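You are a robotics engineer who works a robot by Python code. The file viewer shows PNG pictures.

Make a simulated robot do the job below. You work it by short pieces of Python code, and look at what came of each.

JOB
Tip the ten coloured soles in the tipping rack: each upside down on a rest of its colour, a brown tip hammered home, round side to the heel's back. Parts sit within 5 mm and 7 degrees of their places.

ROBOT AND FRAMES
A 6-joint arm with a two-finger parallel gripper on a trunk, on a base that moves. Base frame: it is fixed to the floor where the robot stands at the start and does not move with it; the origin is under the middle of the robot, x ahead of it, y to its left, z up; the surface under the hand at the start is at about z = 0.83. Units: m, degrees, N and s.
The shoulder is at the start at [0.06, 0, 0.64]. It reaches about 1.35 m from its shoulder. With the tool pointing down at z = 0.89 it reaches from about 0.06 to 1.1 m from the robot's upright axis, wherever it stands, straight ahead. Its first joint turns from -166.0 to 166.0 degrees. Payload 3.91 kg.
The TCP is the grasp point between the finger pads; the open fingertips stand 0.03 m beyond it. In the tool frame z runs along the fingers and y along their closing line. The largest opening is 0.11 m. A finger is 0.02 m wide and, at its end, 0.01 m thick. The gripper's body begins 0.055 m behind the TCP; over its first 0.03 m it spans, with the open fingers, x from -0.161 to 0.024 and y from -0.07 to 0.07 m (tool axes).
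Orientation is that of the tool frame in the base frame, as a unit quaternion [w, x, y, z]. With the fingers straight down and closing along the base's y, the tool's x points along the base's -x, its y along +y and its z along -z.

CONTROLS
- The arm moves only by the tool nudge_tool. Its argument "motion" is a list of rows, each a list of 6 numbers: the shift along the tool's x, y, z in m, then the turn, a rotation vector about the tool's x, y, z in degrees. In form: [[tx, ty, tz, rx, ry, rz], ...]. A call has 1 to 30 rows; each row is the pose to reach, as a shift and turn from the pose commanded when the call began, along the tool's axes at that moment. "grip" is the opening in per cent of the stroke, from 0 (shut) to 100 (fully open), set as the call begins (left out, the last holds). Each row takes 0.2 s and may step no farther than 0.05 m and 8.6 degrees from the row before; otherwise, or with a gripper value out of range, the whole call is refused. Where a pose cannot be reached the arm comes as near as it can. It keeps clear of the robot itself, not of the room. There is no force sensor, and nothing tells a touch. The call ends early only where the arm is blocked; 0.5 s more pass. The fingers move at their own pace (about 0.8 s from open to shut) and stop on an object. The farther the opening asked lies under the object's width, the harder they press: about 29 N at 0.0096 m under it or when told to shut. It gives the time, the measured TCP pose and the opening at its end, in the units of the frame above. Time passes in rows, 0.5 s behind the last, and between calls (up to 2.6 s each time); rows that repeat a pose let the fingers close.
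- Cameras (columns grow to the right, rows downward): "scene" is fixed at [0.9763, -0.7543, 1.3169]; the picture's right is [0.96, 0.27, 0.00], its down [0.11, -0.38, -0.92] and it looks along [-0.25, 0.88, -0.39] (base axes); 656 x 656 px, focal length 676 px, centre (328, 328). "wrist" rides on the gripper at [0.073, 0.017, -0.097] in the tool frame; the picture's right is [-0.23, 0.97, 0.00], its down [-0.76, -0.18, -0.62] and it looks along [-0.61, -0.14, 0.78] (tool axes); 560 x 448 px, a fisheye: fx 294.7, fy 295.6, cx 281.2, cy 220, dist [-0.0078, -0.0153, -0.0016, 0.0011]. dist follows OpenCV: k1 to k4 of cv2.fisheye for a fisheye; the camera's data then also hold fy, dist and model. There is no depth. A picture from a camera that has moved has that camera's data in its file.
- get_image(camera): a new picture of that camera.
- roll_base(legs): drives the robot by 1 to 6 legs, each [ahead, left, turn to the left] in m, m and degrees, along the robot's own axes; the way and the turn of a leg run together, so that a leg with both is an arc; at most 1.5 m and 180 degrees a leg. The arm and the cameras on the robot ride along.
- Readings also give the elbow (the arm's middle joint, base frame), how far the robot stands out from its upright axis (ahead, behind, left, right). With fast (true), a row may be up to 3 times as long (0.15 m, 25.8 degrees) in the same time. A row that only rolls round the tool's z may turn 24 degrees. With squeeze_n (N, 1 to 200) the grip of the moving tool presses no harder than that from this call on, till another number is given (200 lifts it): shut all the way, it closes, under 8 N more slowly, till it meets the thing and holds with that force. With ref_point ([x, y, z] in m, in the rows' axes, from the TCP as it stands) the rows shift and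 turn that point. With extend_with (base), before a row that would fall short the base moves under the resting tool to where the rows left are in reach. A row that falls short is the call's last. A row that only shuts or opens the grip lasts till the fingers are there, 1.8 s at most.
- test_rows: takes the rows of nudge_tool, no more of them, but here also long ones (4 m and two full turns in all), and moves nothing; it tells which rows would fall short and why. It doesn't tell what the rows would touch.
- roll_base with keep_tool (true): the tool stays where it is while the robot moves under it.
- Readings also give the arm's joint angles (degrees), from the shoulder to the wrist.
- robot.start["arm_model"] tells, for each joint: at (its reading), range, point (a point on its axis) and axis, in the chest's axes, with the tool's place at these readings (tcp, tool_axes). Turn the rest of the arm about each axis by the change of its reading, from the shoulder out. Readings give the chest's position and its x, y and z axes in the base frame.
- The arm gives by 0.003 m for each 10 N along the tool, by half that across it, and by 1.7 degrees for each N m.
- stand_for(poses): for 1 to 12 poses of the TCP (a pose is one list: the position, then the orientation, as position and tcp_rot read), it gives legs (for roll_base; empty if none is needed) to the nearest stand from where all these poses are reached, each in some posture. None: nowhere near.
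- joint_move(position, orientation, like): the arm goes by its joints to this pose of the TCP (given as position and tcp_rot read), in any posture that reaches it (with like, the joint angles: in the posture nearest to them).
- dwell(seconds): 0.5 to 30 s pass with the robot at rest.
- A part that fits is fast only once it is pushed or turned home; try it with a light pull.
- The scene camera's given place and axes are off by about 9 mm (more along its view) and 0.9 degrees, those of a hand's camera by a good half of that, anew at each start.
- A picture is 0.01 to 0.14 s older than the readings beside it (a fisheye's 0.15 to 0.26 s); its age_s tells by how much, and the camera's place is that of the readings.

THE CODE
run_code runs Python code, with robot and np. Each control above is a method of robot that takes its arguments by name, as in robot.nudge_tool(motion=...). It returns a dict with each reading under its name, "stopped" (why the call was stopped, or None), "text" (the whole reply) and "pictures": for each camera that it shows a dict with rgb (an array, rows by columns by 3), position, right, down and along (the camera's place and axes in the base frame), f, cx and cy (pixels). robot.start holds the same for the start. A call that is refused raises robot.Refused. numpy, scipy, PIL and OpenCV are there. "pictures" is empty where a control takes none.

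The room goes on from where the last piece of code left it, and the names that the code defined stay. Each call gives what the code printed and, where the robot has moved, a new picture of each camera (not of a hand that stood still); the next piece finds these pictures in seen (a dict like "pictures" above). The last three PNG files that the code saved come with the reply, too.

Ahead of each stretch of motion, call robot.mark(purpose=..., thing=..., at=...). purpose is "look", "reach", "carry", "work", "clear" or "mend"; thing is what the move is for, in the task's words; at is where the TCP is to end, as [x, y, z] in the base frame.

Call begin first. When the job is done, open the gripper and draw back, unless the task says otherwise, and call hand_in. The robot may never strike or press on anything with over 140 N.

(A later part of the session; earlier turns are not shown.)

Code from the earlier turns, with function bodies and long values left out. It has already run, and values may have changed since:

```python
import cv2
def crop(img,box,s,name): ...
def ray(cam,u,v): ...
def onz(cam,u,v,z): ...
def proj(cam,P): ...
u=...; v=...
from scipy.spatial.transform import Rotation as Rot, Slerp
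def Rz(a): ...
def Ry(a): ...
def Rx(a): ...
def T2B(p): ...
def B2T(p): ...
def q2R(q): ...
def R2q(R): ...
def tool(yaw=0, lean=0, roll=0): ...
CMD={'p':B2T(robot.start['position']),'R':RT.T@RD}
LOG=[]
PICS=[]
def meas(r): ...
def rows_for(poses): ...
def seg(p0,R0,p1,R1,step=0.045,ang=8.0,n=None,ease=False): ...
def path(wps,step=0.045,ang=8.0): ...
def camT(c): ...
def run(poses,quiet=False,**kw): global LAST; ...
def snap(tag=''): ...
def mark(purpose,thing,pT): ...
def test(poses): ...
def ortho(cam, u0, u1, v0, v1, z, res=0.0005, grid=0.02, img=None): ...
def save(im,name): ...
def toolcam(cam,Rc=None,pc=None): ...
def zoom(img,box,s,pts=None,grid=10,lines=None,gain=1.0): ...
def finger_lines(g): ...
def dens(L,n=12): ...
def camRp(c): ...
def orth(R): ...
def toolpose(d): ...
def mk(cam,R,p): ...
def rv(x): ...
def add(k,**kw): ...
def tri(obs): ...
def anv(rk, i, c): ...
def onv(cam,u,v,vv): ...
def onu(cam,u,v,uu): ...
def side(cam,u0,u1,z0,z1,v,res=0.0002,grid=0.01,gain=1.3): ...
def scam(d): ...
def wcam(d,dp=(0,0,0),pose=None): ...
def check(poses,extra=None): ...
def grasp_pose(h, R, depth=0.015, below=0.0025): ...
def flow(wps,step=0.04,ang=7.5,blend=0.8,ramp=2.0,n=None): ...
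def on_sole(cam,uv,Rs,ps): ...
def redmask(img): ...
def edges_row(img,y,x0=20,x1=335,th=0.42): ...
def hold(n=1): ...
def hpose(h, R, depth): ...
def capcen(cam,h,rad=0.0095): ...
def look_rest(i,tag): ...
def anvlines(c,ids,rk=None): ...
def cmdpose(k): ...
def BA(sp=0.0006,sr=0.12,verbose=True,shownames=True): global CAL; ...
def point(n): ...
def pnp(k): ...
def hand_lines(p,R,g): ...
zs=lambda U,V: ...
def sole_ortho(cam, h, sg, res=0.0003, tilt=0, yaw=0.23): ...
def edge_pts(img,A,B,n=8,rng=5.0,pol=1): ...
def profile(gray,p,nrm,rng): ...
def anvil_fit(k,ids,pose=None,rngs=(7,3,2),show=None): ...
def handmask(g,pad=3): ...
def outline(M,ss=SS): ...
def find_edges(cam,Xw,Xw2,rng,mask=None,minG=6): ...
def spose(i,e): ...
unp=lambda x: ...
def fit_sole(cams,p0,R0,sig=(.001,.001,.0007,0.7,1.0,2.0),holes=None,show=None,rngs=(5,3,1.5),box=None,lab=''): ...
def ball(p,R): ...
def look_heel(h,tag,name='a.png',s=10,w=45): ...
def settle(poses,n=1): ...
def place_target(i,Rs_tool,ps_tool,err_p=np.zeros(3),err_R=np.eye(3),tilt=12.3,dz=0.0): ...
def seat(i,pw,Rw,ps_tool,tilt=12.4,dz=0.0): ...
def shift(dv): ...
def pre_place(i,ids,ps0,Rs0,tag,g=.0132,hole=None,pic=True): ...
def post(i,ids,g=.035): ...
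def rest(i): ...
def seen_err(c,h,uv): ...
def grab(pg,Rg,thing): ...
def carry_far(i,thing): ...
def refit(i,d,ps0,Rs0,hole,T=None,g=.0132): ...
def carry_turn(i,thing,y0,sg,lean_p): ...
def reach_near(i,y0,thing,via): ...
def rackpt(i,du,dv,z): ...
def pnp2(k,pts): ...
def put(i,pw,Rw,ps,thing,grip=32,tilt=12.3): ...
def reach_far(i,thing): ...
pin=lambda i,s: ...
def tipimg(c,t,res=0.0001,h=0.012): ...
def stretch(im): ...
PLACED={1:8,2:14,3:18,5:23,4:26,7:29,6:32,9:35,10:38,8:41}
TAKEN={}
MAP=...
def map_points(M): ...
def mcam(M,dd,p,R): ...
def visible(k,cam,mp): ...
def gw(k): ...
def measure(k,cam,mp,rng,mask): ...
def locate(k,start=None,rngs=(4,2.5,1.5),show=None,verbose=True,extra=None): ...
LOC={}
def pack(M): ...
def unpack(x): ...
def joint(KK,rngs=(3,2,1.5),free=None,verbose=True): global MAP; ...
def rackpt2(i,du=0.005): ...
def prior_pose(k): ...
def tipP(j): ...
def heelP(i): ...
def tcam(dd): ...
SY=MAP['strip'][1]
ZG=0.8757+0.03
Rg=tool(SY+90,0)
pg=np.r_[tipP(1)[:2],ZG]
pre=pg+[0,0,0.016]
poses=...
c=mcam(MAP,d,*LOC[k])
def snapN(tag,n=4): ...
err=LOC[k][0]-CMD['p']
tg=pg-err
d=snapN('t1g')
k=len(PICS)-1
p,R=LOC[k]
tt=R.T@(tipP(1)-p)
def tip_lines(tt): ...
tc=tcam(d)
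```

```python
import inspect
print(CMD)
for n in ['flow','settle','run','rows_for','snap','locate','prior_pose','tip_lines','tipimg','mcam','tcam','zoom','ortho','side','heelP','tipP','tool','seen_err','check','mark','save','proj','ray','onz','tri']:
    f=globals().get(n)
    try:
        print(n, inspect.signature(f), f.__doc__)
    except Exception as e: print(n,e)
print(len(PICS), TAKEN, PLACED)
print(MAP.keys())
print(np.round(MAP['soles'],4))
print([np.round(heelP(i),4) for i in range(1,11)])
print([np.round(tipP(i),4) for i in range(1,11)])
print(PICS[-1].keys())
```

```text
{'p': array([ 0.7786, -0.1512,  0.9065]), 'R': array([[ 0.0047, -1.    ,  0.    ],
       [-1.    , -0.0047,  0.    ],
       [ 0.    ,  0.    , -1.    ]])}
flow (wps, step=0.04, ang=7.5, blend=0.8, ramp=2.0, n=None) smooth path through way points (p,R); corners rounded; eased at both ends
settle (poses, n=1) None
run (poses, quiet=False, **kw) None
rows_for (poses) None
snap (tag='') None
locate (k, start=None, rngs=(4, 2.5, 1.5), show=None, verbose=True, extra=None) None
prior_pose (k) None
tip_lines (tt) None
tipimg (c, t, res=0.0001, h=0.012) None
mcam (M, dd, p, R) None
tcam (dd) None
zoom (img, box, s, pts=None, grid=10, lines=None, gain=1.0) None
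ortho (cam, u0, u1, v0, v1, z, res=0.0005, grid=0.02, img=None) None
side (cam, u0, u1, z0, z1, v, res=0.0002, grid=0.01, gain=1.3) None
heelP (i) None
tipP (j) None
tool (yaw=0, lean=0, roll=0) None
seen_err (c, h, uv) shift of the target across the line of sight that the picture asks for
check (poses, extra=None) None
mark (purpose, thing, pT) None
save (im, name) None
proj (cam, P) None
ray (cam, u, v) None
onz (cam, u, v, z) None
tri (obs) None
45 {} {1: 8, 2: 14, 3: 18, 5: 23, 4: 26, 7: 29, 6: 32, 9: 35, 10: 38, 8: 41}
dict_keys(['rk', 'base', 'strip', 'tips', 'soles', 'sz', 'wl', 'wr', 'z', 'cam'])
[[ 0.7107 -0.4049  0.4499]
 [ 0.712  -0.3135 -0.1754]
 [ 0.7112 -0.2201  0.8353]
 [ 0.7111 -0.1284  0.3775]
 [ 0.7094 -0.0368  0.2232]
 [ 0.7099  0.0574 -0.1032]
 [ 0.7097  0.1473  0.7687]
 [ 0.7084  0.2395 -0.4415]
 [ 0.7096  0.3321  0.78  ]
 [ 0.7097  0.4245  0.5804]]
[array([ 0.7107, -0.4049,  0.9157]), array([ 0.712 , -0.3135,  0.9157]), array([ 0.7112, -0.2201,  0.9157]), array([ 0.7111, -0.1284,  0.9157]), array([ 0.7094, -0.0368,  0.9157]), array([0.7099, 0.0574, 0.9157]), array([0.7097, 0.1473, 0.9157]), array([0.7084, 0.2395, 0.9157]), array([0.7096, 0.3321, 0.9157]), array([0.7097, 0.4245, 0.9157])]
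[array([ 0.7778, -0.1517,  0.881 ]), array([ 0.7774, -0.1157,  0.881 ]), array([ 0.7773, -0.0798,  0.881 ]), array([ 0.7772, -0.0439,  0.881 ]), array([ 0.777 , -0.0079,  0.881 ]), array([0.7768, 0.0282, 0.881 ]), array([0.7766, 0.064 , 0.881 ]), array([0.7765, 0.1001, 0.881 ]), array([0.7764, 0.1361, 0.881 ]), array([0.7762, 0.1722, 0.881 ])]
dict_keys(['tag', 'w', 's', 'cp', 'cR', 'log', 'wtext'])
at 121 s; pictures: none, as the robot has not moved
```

```python
from PIL import Image
d=PICS[-1]
print(type(d['w']), d['w'].keys() if isinstance(d['w'],dict) else '')
print(d['log'])
def show2(d,name):
    w=d['w']['rgb']; s=d['s']['rgb']
    im=np.zeros((656,656+820,3),np.uint8)
    im[:,:656]=s
    im[:,656:]=np.array(Image.fromarray(w).resize((820,656),Image.LANCZOS))
    save(im,name)
try:
    show2(d,'a.png')
except Exception as e:
    print(e)
print(tt)
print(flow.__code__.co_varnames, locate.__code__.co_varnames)
print(LOC.keys(), LOC[max(LOC)])
```

```text
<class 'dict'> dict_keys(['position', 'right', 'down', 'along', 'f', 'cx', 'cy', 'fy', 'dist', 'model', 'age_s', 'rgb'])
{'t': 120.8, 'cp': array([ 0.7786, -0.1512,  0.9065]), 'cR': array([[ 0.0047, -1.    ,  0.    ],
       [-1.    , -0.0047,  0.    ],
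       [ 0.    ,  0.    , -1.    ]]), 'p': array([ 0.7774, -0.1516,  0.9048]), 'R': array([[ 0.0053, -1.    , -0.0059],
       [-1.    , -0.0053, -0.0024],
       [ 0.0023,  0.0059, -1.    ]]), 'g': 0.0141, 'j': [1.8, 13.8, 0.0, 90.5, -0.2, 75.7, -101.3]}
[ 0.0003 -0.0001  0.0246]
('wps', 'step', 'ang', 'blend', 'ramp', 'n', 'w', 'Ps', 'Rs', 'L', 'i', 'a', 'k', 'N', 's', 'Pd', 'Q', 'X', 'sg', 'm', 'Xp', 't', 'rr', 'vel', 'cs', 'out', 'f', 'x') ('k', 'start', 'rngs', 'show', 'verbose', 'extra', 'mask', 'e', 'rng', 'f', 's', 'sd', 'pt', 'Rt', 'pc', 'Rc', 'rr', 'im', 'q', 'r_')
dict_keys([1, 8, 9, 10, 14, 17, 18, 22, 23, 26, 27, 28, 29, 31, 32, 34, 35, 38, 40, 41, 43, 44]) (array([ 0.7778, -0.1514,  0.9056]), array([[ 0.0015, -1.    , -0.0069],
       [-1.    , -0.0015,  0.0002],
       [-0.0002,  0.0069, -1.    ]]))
at 121 s; pictures: a.png
```

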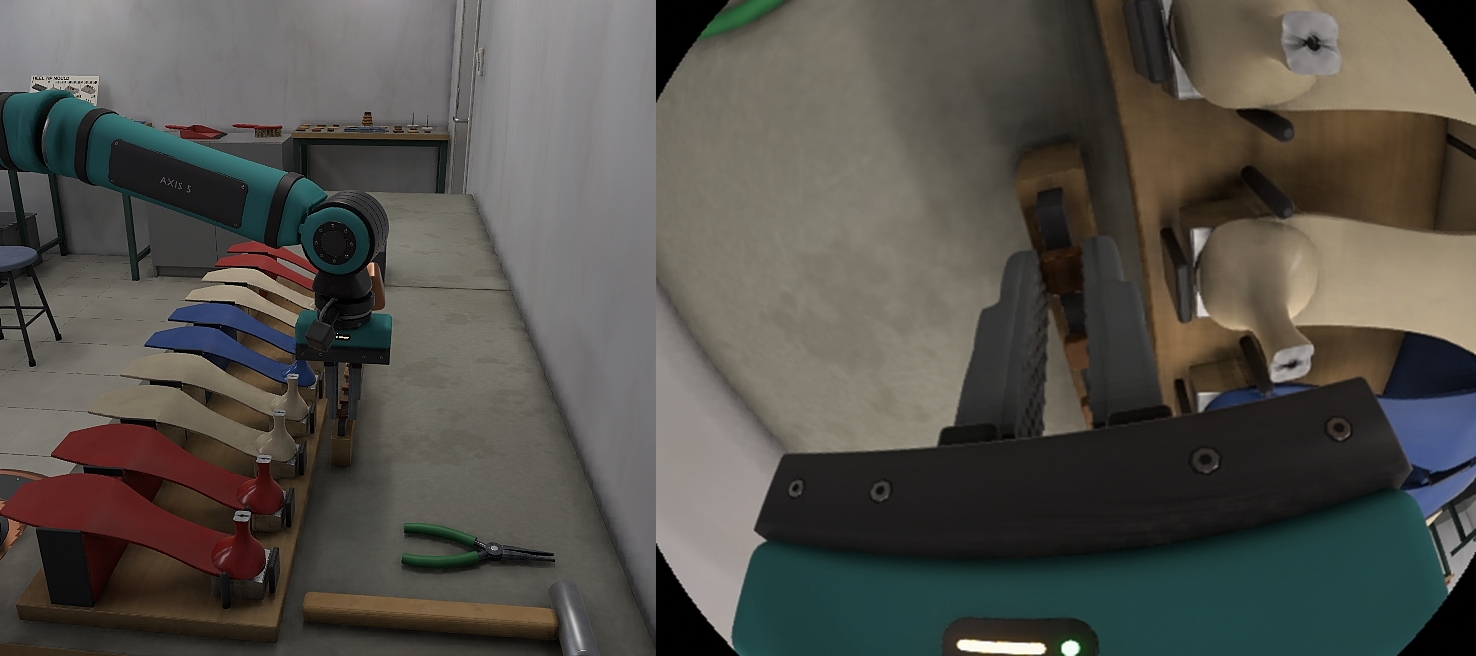

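```python
TAKEN[1]=len(PICS)
p0=CMD['p'].copy(); R0=CMD['R'].copy()
tgt=p0+[0,0,0.07]
mark('carry','brown tip',heelP(1)+[0,0,0.03])
ps=flow([(tgt,R0)],step=0.025)
print(len(ps))
r=run(settle(ps,1)); snap('t1up')
d=PICS[-1]
c=scam(d)
P=CMD['p']
im=side(c,P[0]-0.04,P[0]+0.04,0.90,0.99,P[1],res=0.00012)
save(im,'a.png')
save(zoom(d['w']['rgb'],(200,130,360,290),6),'b.png')
```

```text
5
t 122.3 n 6 p [ 0.778  -0.1499  0.9744] err mm [-0.6  1.3 -2.1] rot [-0.14  0.34  0.03] g 0.0141 j [1.7, 13.2, 0.0, 84.0, -0.2, 82.8, -101.2] STOP None
at 122 s; pictures: scene, wrist, a.png, b.png
```

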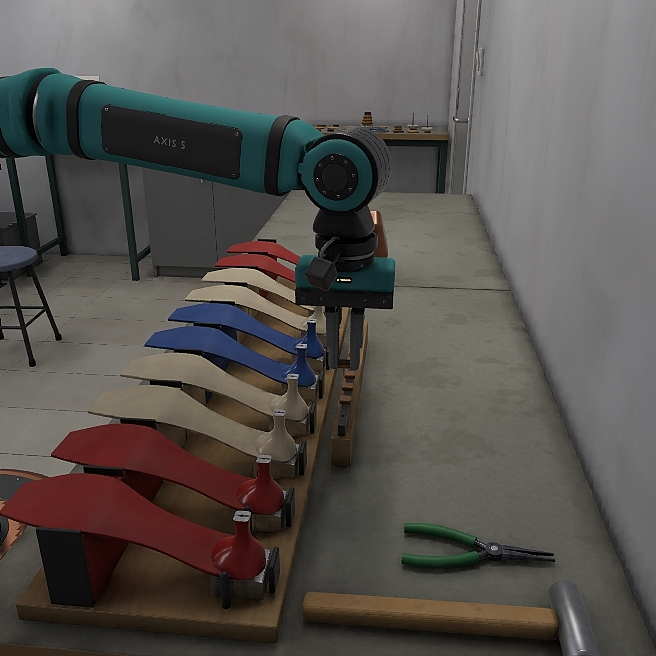

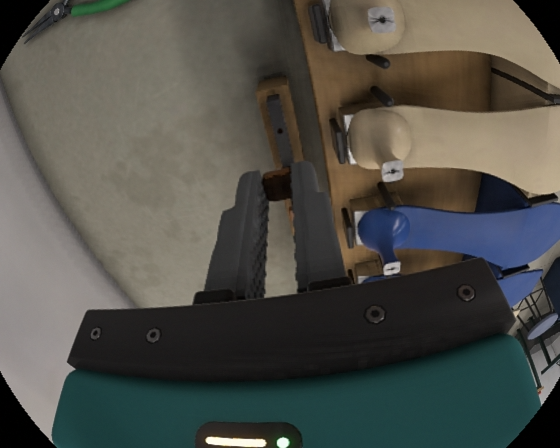

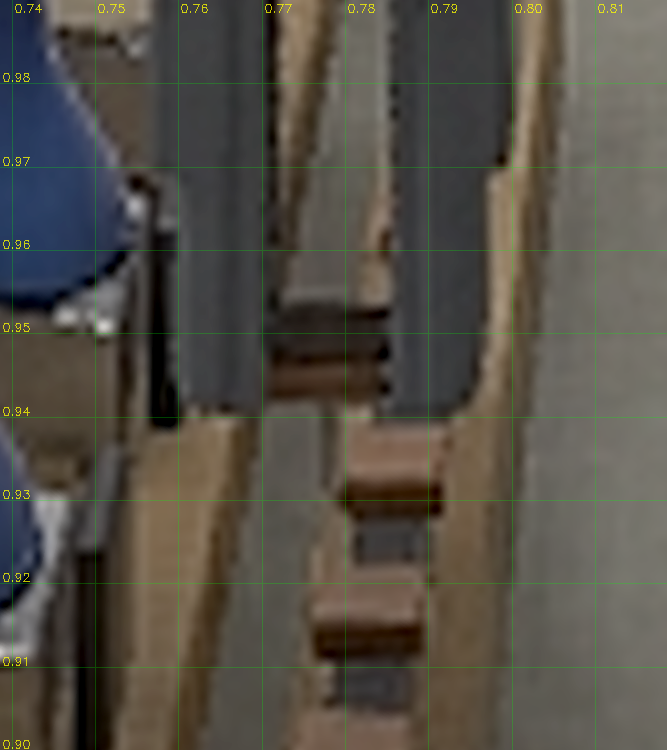

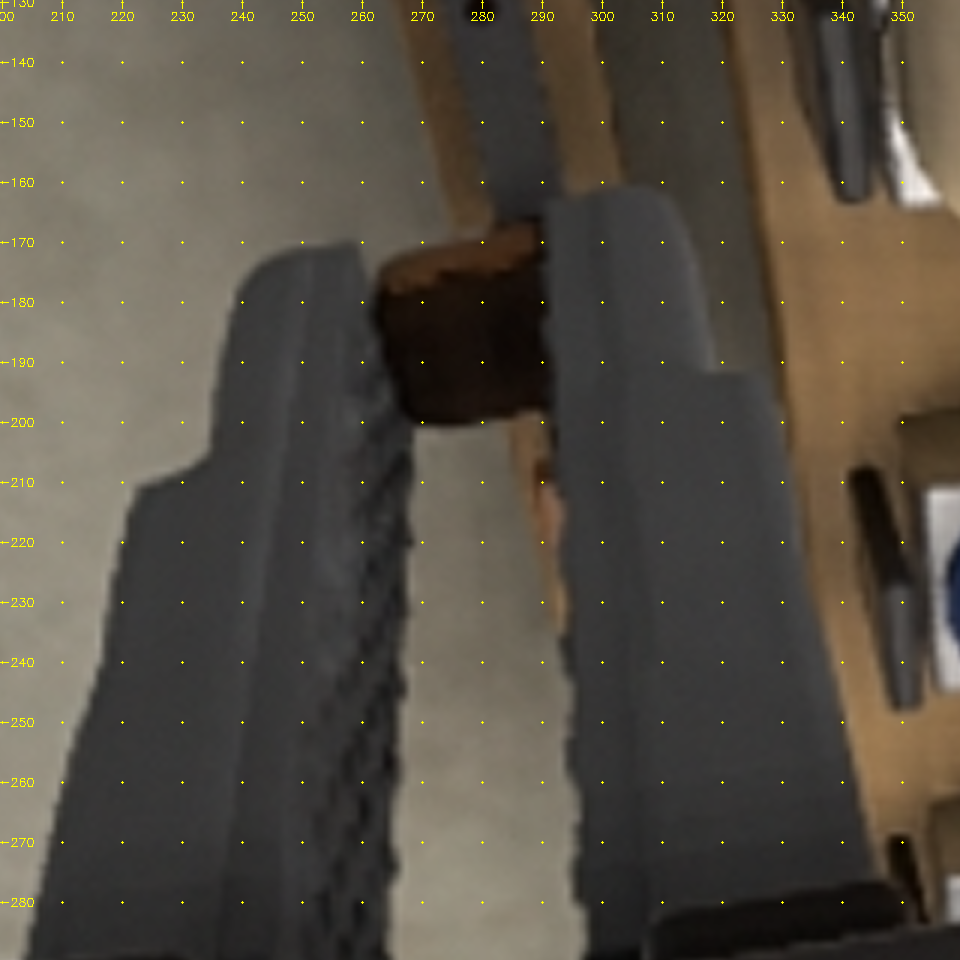

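```python
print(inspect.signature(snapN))
snapN('t1up2',6)
d=PICS[-1]; k=len(PICS)-1
c=scam(d)
res=locate(k)
print(res)
LOC[k]=res[:2]
pt,Rt=res[:2]
ctr=pt+Rt@np.array([tt[0],tt[1],0.0303])
print(ctr)
pts=[proj(c,ctr+[0,0,-L]) for L in (0,0.005,0.01,0.015)]
print(np.round(pts,1))
u,v=pts[0]
save(zoom(d['s']['rgb'],(int(u)-20,int(v)-15,int(u)+20,int(v)+25),22,pts=pts,gain=1.5),'a.png')
wc=mcam(MAP,d,pt,Rt)
pts=[proj(wc,ctr+[0,0,-L]) for L in (0,0.005,0.01,0.015,0.02)]
print(np.round(pts,1))
save(zoom(d['w']['rgb'],(250,145,310,205),15,pts=pts,gain=2.5),'b.png')
```

```text
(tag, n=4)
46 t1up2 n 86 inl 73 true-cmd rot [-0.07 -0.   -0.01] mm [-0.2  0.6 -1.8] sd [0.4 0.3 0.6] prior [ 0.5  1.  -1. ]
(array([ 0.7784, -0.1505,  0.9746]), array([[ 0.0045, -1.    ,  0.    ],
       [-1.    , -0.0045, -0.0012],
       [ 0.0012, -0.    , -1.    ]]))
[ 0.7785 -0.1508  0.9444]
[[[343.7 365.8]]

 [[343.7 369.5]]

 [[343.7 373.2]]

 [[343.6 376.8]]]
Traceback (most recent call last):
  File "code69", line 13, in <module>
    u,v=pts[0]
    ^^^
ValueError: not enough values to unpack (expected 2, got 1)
at 122 s; pictures: none, as the robot has not moved
```

```python
pts=proj(c,np.array([ctr+[0,0,-L] for L in (0,0.005,0.01,0.015)]))
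u,v=pts[0]
save(zoom(d['s']['rgb'],(int(u)-20,int(v)-15,int(u)+20,int(v)+25),22,pts=pts,gain=1.5),'a.png')
wc=mcam(MAP,d,pt,Rt)
pts=proj(wc,np.array([ctr+[0,0,-L] for L in (0,0.005,0.01,0.015,0.02)]))
print(np.round(pts,1))
save(zoom(d['w']['rgb'],(250,145,310,205),15,pts=pts,gain=2.5),'b.png')
g=d['s']['rgb'].astype(float)
np.set_printoptions(linewidth=200)
print(np.round(g[364:384,339:350].mean(2)).astype(int))
```

```text
[[278.6 182.5]
 [278.7 177.4]
 [278.7 172.6]
 [278.8 168.1]
 [278.9 163.8]]
[[ 14  13   6   8   9  11   9  12  16   4   0]
 [ 31  32  36  38  38  42  40  27  30  29  55]
 [ 27  29  29  31  31  32  28  29  29  19  33]
 [ 18  19  22  25  27  28  21  23  23  20   3]
 [ 60  61  64  54  37  47  48  42  48  38  60]
 [ 64  62  62  67  35  50  92  95 103  40  45]
 [ 60  60  62  65  35  46  84  86  78  51  55]
 [ 59  59  59  64  40  51  85  78  81  86  80]
 [ 56  59  61  64  41  58  81  81  79  78  73]
 [ 58  60  63  67  41  57  85  85  83  83  81]
 [ 59  61  62  68  44  65  76  93  91  90  91]
 [ 62  62  65  66  43  69  39  41  50  58  53]
 [ 61  62  63  69  68  44  13  19  19  18  15]
 [ 62  62  67  62  68  48  12  20  23  22  16]
 [ 57  57  60  66  65  75  57  13  18  19  13]
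 [ 58  56  58  56  68  73  76  44  37  36  37]
 [ 60  60  59  60  71  69  78  22  37  38  37]
 [ 61  63  57  84  67  69  65  29  39  39  39]
 [ 60  61  56  86  66  73  78  36  43  42  43]
 [ 60  61  55  85  68  74  77  75  74  75  75]]
at 122 s; pictures: a.png, b.png
```

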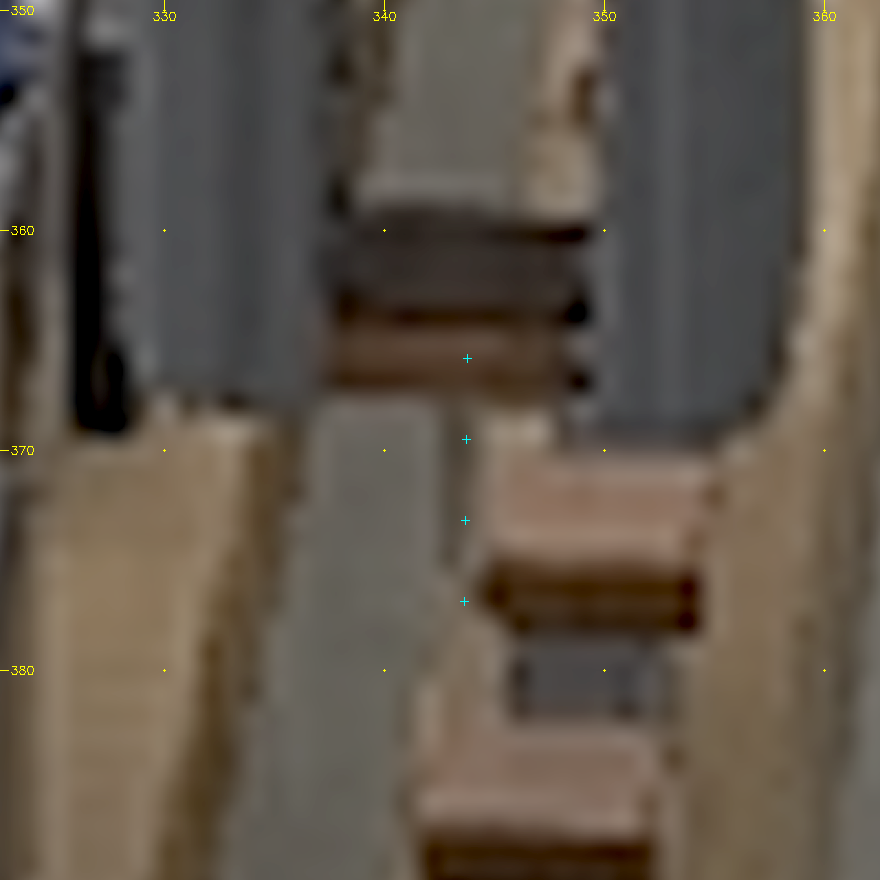

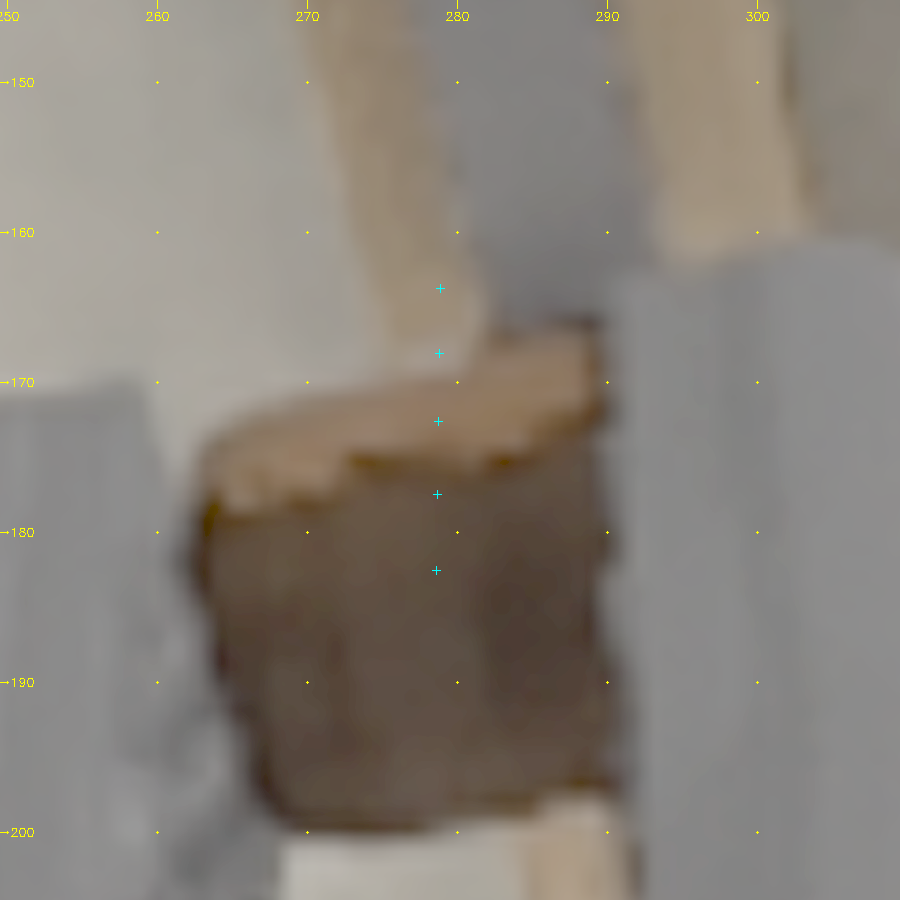

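```python
PINL=0.013
PIN=np.array([tt[0],tt[1],0.0303+PINL])
R1=tool(90+MAP['soles'][0,2])
tgt=heelP(1)+[0,0,0.009]-R1@PIN
mark('carry','brown tip',heelP(1)-R1@PIN)
mid=np.array([0.735,-0.33,0.98])
ps=flow([(mid,R1),(tgt,R1)],step=0.045)
print(len(ps),check(ps))
r=run(settle(ps,1)); snapN('h1a',4)
d=PICS[-1]; k=len(PICS)-1
res=locate(k); LOC[k]=res[:2]; pt,Rt=res[:2]
def pinview(k,i,pin,names=('a.png','b.png')):
    d=PICS[k]; pt,Rt=LOC[k]
    e=pt+Rt@pin; h=heelP(i)
    print('pin end - hole mm',np.round((e-h)*1e3,2))
    wc=mcam(MAP,d,pt,Rt); c=scam(d)
    P=np.array([h,[e[0],e[1],h[2]],e])
    q=proj(wc,P); u,v=q[0]; print('wrist',np.round(q,1))
    save(zoom(d['w']['rgb'],(int(u)-30,int(v)-22,int(u)+30,int(v)+48),13,pts=q[:1],gain=1.3),names[0])
    q=proj(c,P); u,v=q[0]; print('scene',np.round(q,1))
    save(zoom(d['s']['rgb'],(int(u)-25,int(v)-38,int(u)+25,int(v)+14),16,pts=q[[0,2]],gain=1.3),names[1])
pinview(k,1,PIN)
```

```text
rows 8 hand max u 0.846  min z 1.018
8 None
t 125.2 n 9 p [ 0.7081 -0.4034  0.9673] err mm [-2.6  1.2 -0.7] rot [-0.14  0.34 -0.14] g 0.0141 j [21.8, 15.9, 0.0, 81.2, -0.2, 82.8, -121.4] STOP None
47 h1a n 50 inl 47 true-cmd rot [-0.12  0.22 -0.17] mm [-1.3  0.4 -0.2] sd [0.5 0.2 0.5] prior [-0.8  1.4 -0.6]
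pin end - hole mm [-1.48  0.34  8.75]
wrist [[276.1 162.3]
 [278.8 162.3]
 [278.8 169.8]]
scene [[241.8 515.8]
 [240.3 515.5]
 [239.8 507.5]]
at 125 s; pictures: scene, wrist, a.png, b.png
```

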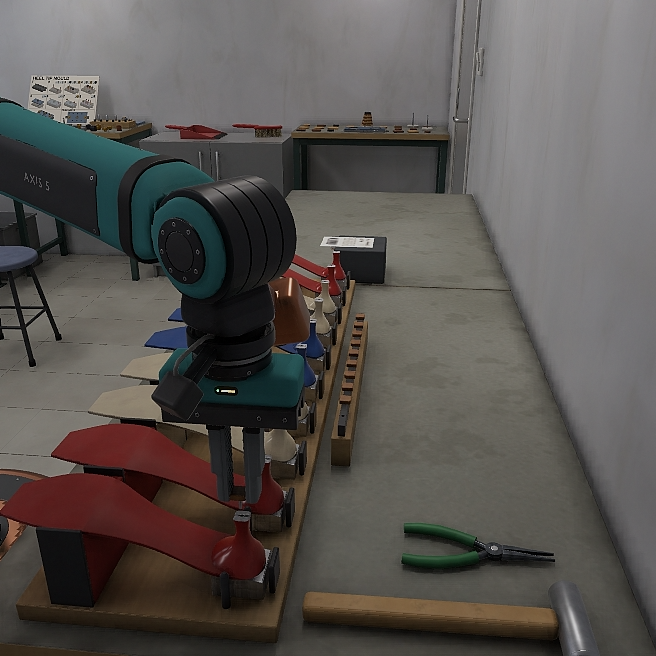

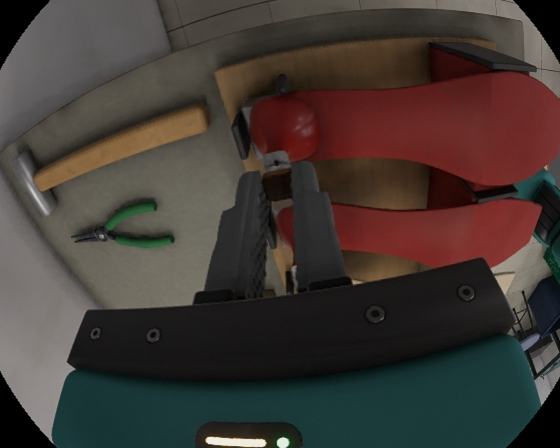

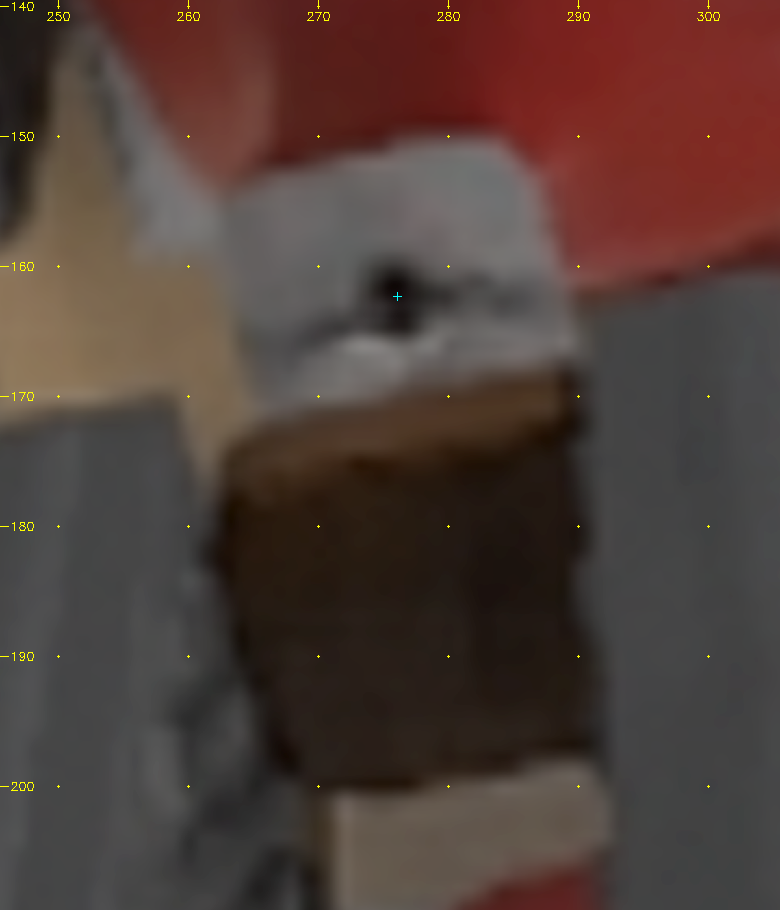

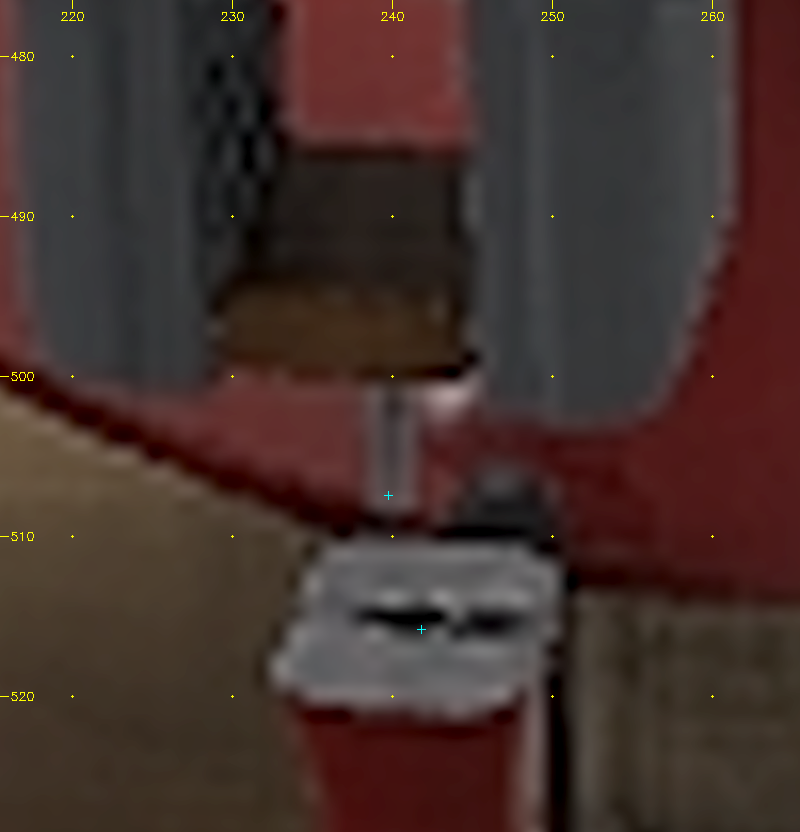

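```python
PINL=0.014
PIN=np.array([tt[0],tt[1],0.0303+PINL])
e=pt+Rt@PIN-heelP(1)
p0=CMD['p'].copy(); R0=CMD['R'].copy()
lat=np.array([-e[0],-e[1],0]); 
mark('work','brown tip',heelP(1)-R0@PIN-[0,0,0.004])
ps=[(p0+lat+[0,0,-0.002],R0),(p0+lat+[0,0,-0.0055],R0),(p0+lat+[0,0,-e[2]-0.001],R0),(p0+lat+[0,0,-e[2]-0.004],R0)]
r=run(settle(ps,1)); snapN('h1b',4)
d=PICS[-1]; k=len(PICS)-1
res=locate(k); LOC[k]=res[:2]; pt,Rt=res[:2]
pinview(k,1,PIN)
```

```text
t 126.3 n 5 p [ 0.7122 -0.4047  0.9536] err mm [ 0.1  0.3 -2.6] rot [ 0.03  0.32 -0.14] g 0.0141 j [21.8, 16.3, 0.0, 81.9, -0.2, 81.8, -121.4] STOP None
48 h1b n 45 inl 45 true-cmd rot [ 0.21  0.1  -0.29] mm [-1.1 -0.1  2.9] sd [0.5 0.2 0.6] prior [ 0.4  0.2 -1.4]
pin end - hole mm [ 0.35 -0.28 -0.86]
wrist [[279.5 170. ]
 [278.8 169.7]
 [278.8 168.9]]
scene [[241.8 515.8]
 [242.1 516. ]
 [242.2 516.8]]
at 126 s; pictures: scene, wrist, a.png, b.png
```

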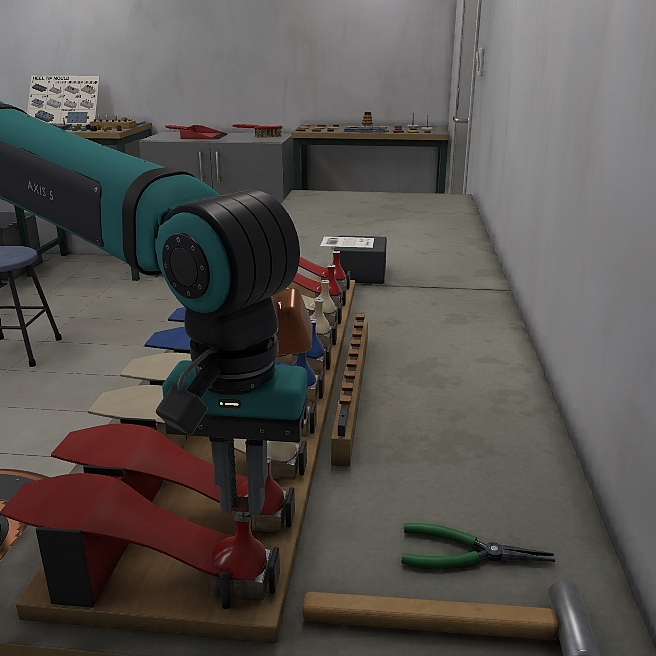

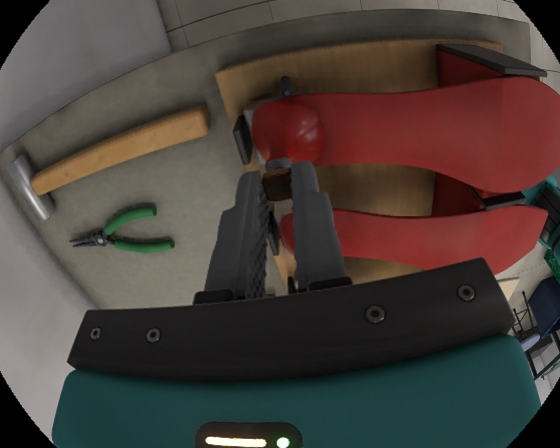

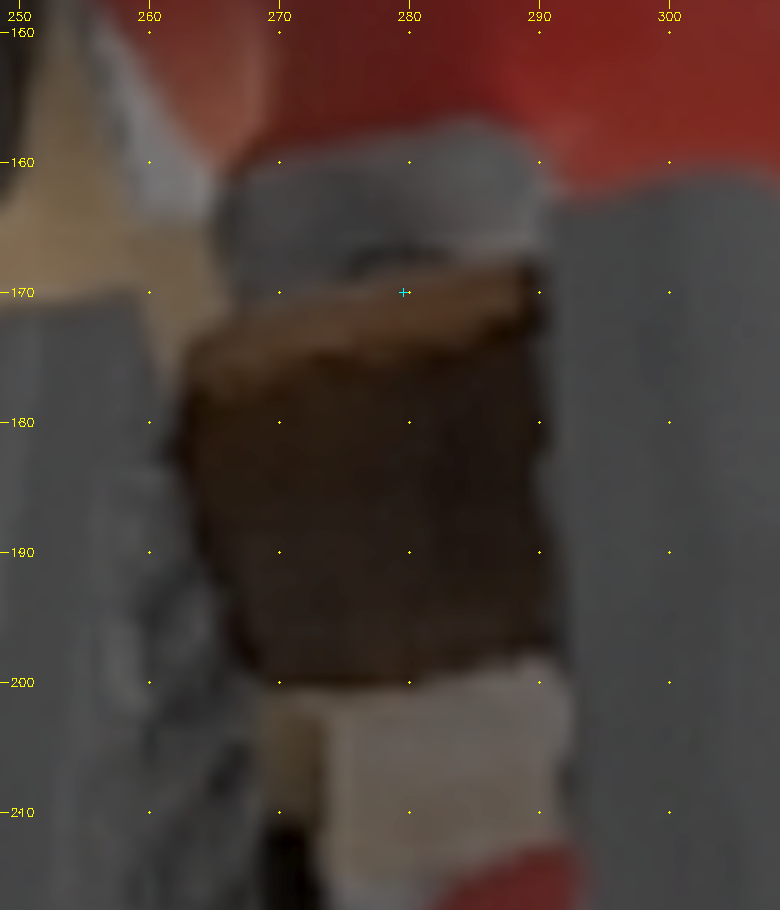

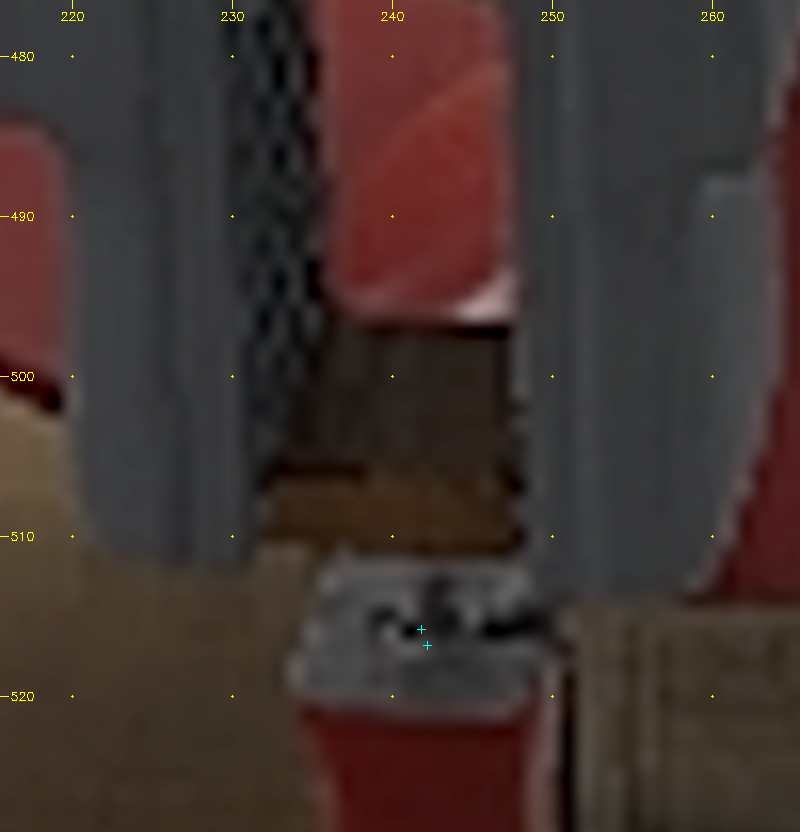

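```python
snapN('h1c',4)
d=PICS[-1]; k=len(PICS)-1
print(d['wtext'][:600]); print(PICS[48]['wtext'][:600]); print(d['w']['age_s'],PICS[48]['w']['age_s'],d['s']['age_s'])
res=locate(k); LOC[k]=res[:2]; pt,Rt=res[:2]
pinview(k,1,PIN)
for L in LOG[-12:]: print(L['t'], L.keys())
```

```text
taken
taken
0.203 0.203 0.115
49 h1c n 46 inl 46 true-cmd rot [ 0.22  0.09 -0.32] mm [-1.1 -0.2  2.9] sd [0.5 0.2 0.6] prior [ 0.4  0.2 -1.4]
pin end - hole mm [ 0.31 -0.33 -0.87]
wrist [[279.5 170.1]
 [278.8 169.7]
 [278.8 168.9]]
scene [[241.8 515.8]
 [242.1 516.1]
 [242.1 516.9]]
107.2 dict_keys(['t', 'cp', 'cR', 'p', 'R', 'g', 'j'])
108.0 dict_keys(['t', 'cp', 'cR', 'p', 'R', 'g', 'j'])
113.0 dict_keys(['t', 'cp', 'cR', 'p', 'R', 'g', 'j'])
114.0 dict_keys(['t', 'cp', 'cR', 'p', 'R', 'g', 'j'])
114.7 dict_keys(['t', 'cp', 'cR', 'p', 'R', 'g', 'j'])
115.8 dict_keys(['t', 'cp', 'cR', 'p', 'R', 'g', 'j'])
119.4 dict_keys(['t', 'cp', 'cR', 'p', 'R', 'g', 'j'])
120.3 dict_keys(['t', 'cp', 'cR', 'p', 'R', 'g', 'j'])
120.8 dict_keys(['t', 'cp', 'cR', 'p', 'R', 'g', 'j'])
122.3 dict_keys(['t', 'cp', 'cR', 'p', 'R', 'g', 'j'])
125.2 dict_keys(['t', 'cp', 'cR', 'p', 'R', 'g', 'j'])
126.3 dict_keys(['t', 'cp', 'cR', 'p', 'R', 'g', 'j'])
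at 126 s; pictures: a.png, b.png
```

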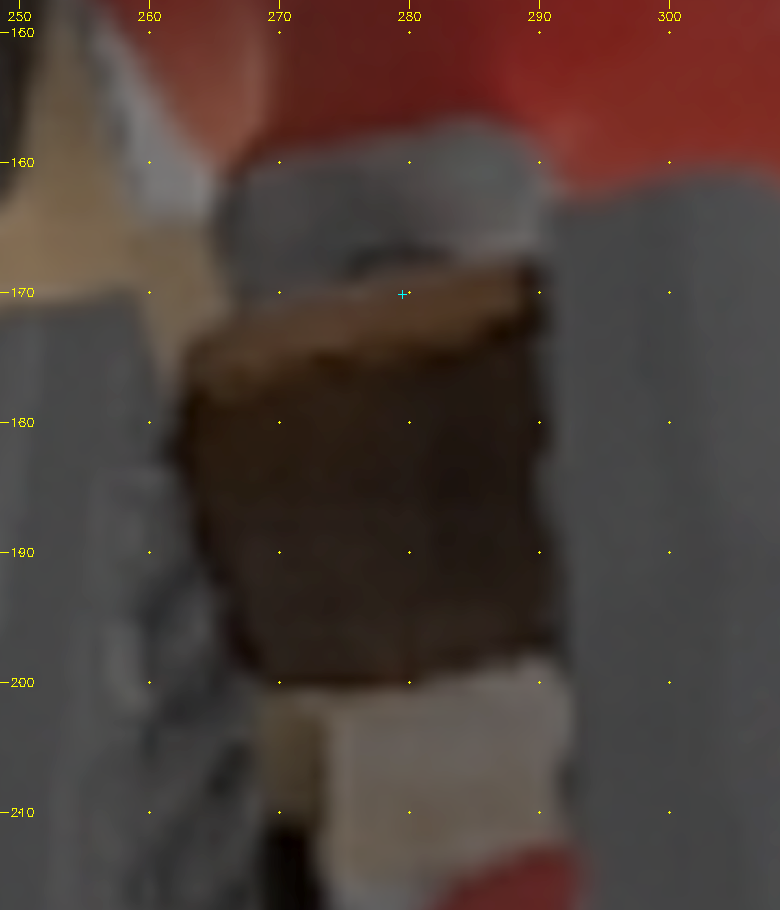

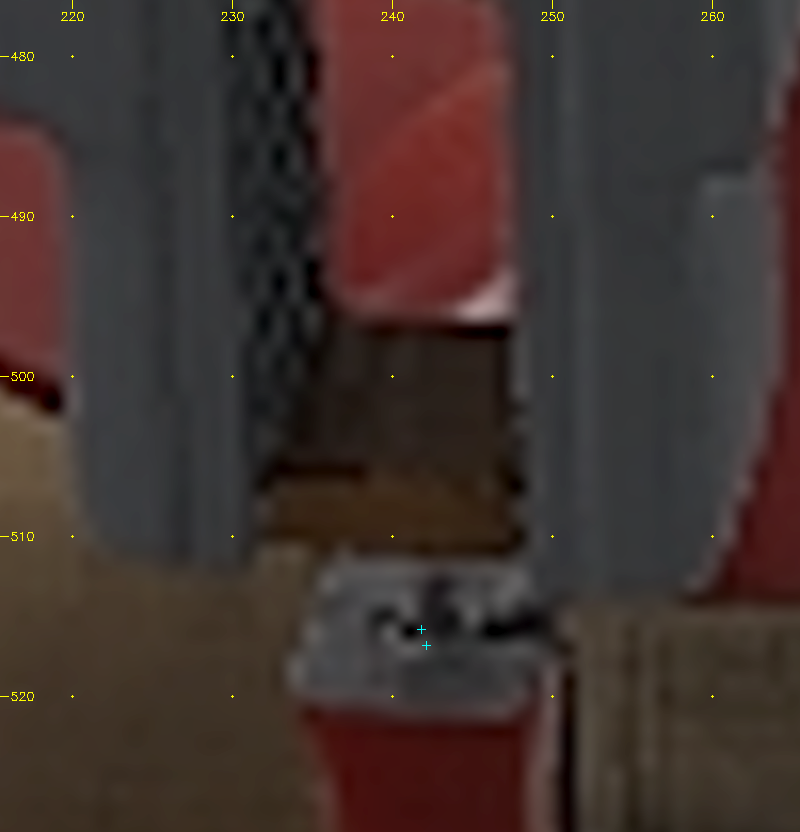

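```python
p0=CMD['p'].copy(); R0=CMD['R'].copy()
mark('work','brown tip',p0-[0,0,0.003])
ps=[(p0+[-0.0003,0,-0.003],R0)]
r=run(settle(ps,2)); snapN('h1d',4)
d=PICS[-1]; k=len(PICS)-1
res=locate(k); LOC[k]=res[:2]; pt,Rt=res[:2]
pinview(k,1,PIN)
```

```text
t 126.9 n 3 p [ 0.7106 -0.4032  0.9529] err mm [-1.2  1.7 -0.3] rot [-0.07  0.09 -0.14] g 0.0141 j [21.8, 16.1, 0.0, 82.4, -0.1, 81.4, -121.4] STOP None
50 h1d n 46 inl 43 true-cmd rot [-0.01 -0.23 -0.16] mm [-1.5  0.3  2. ] sd [0.6 0.2 0.6] prior [-0.2  1.6  0.2]
pin end - hole mm [-0.1  -0.01 -4.74]
wrist [[278.5 173.4]
 [278.7 173.3]
 [278.8 168.9]]
scene [[241.8 515.8]
 [241.7 515.8]
 [242.  520.1]]
at 127 s; pictures: scene, wrist, a.png, b.png
```

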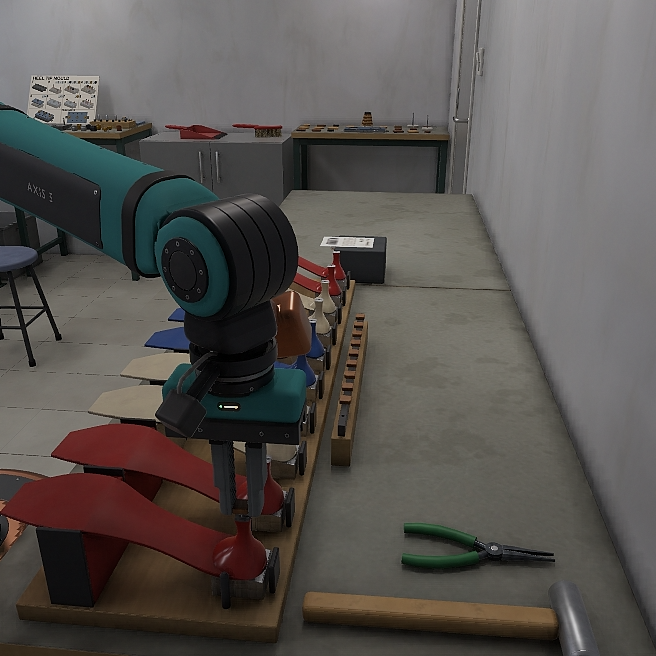

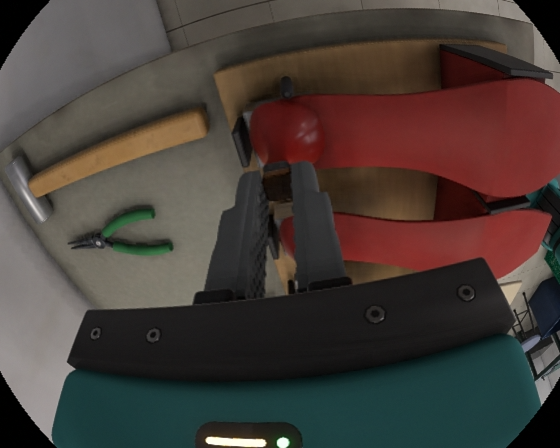

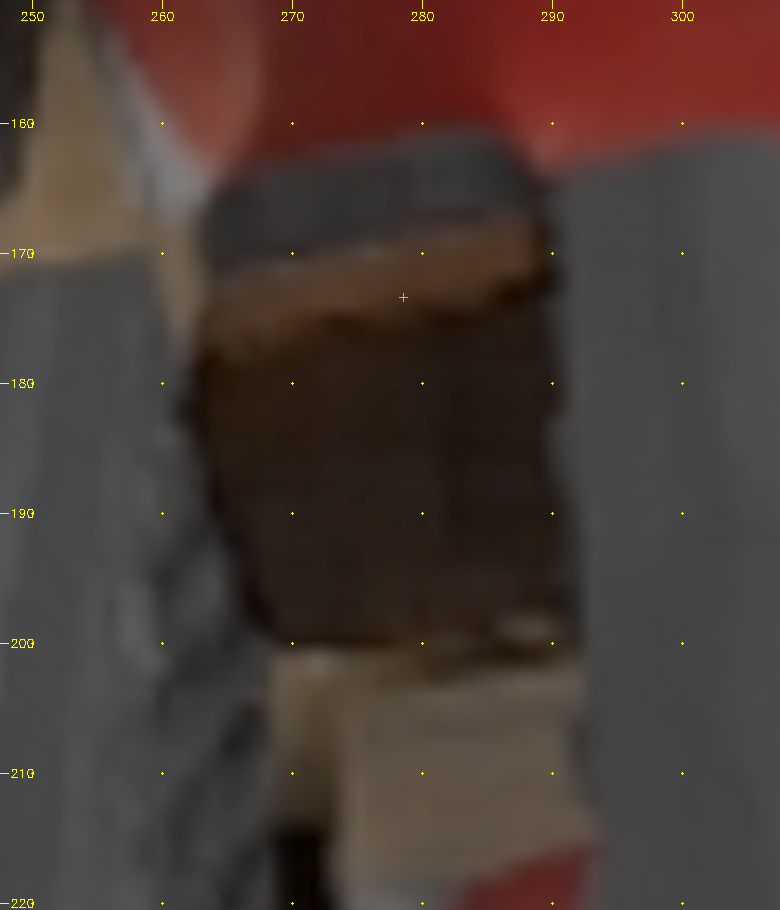

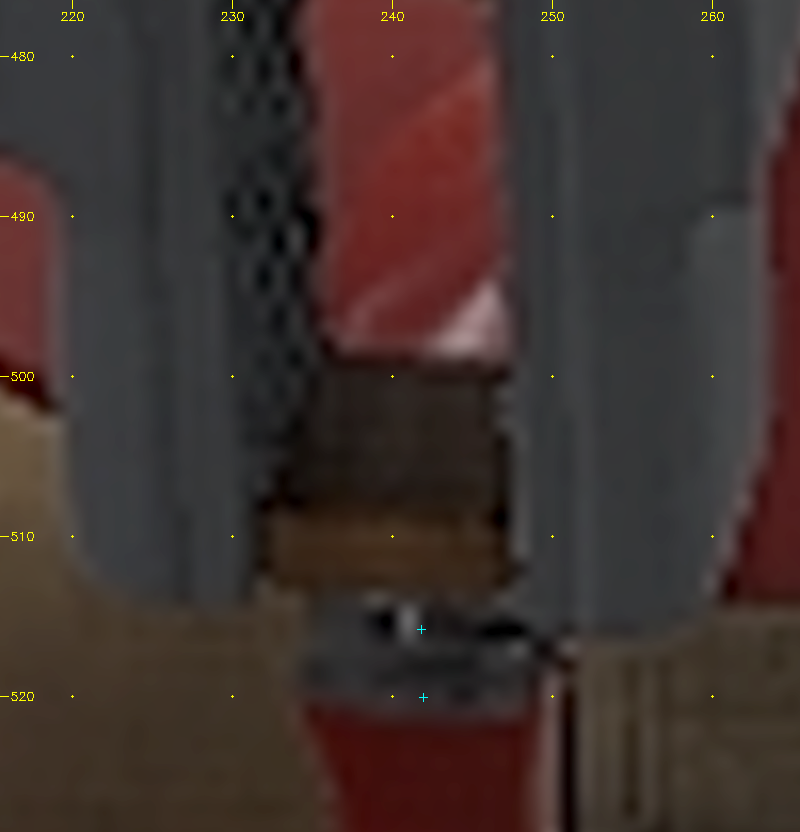

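```python
r=robot.dwell(seconds=0.5)
print(r['text'][:700])
print([k for k in r.keys()])
snapN('h1e',4)
d=PICS[-1]; k=len(PICS)-1
res=locate(k); LOC[k]=res[:2]; pt,Rt=res[:2]
pinview(k,1,PIN)
```

```text
time_s: 127.4
position: [0.7668, -0.2826, 0.9524]
tcp_rot: [0.001, 0.764, -0.645, -0.002]
grip_width: 0.0141
joint angles: [21.8, 16.2, 0.0, 82.4, -0.1, 81.4, -121.4]
elbow: [0.2529, -0.0758, 1.1984]
robot x, y, heading: [0.0013, -0.0011, 0.1]
stands out: [0.827, 0.305, 0.305, 0.385]
chest position: [0.0622, -0.0006, 0.639]
chest axes: [[1.0, 0.0, -0.0042], [0.0, 1.0, 0.0012], [0.0042, -0.0012, 1.0]]
['stopped', 'text', 'time_s', 'position', 'tcp_rot', 'grip_width', 'joint angles', 'elbow', 'robot x, y, heading', 'stands out', 'chest position', 'chest axes', 'pictures']
51 h1e n 46 inl 41 true-cmd rot [ 0.11 -0.11 -0.11] mm [-1.2  0.2  1. ] sd [0.5 0.2 0.6] prior [-0.4  1.4 -0.3]
pin end - hole mm [ 0.05 -0.01 -5.72]
wrist [[278.8 174.2]
 [278.7 174.3]
 [278.8 168.9]]
scene [[241.8 515.8]
 [241.9 515.8]
 [242.2 521. ]]
at 127 s; pictures: scene, wrist, a.png, b.png
```

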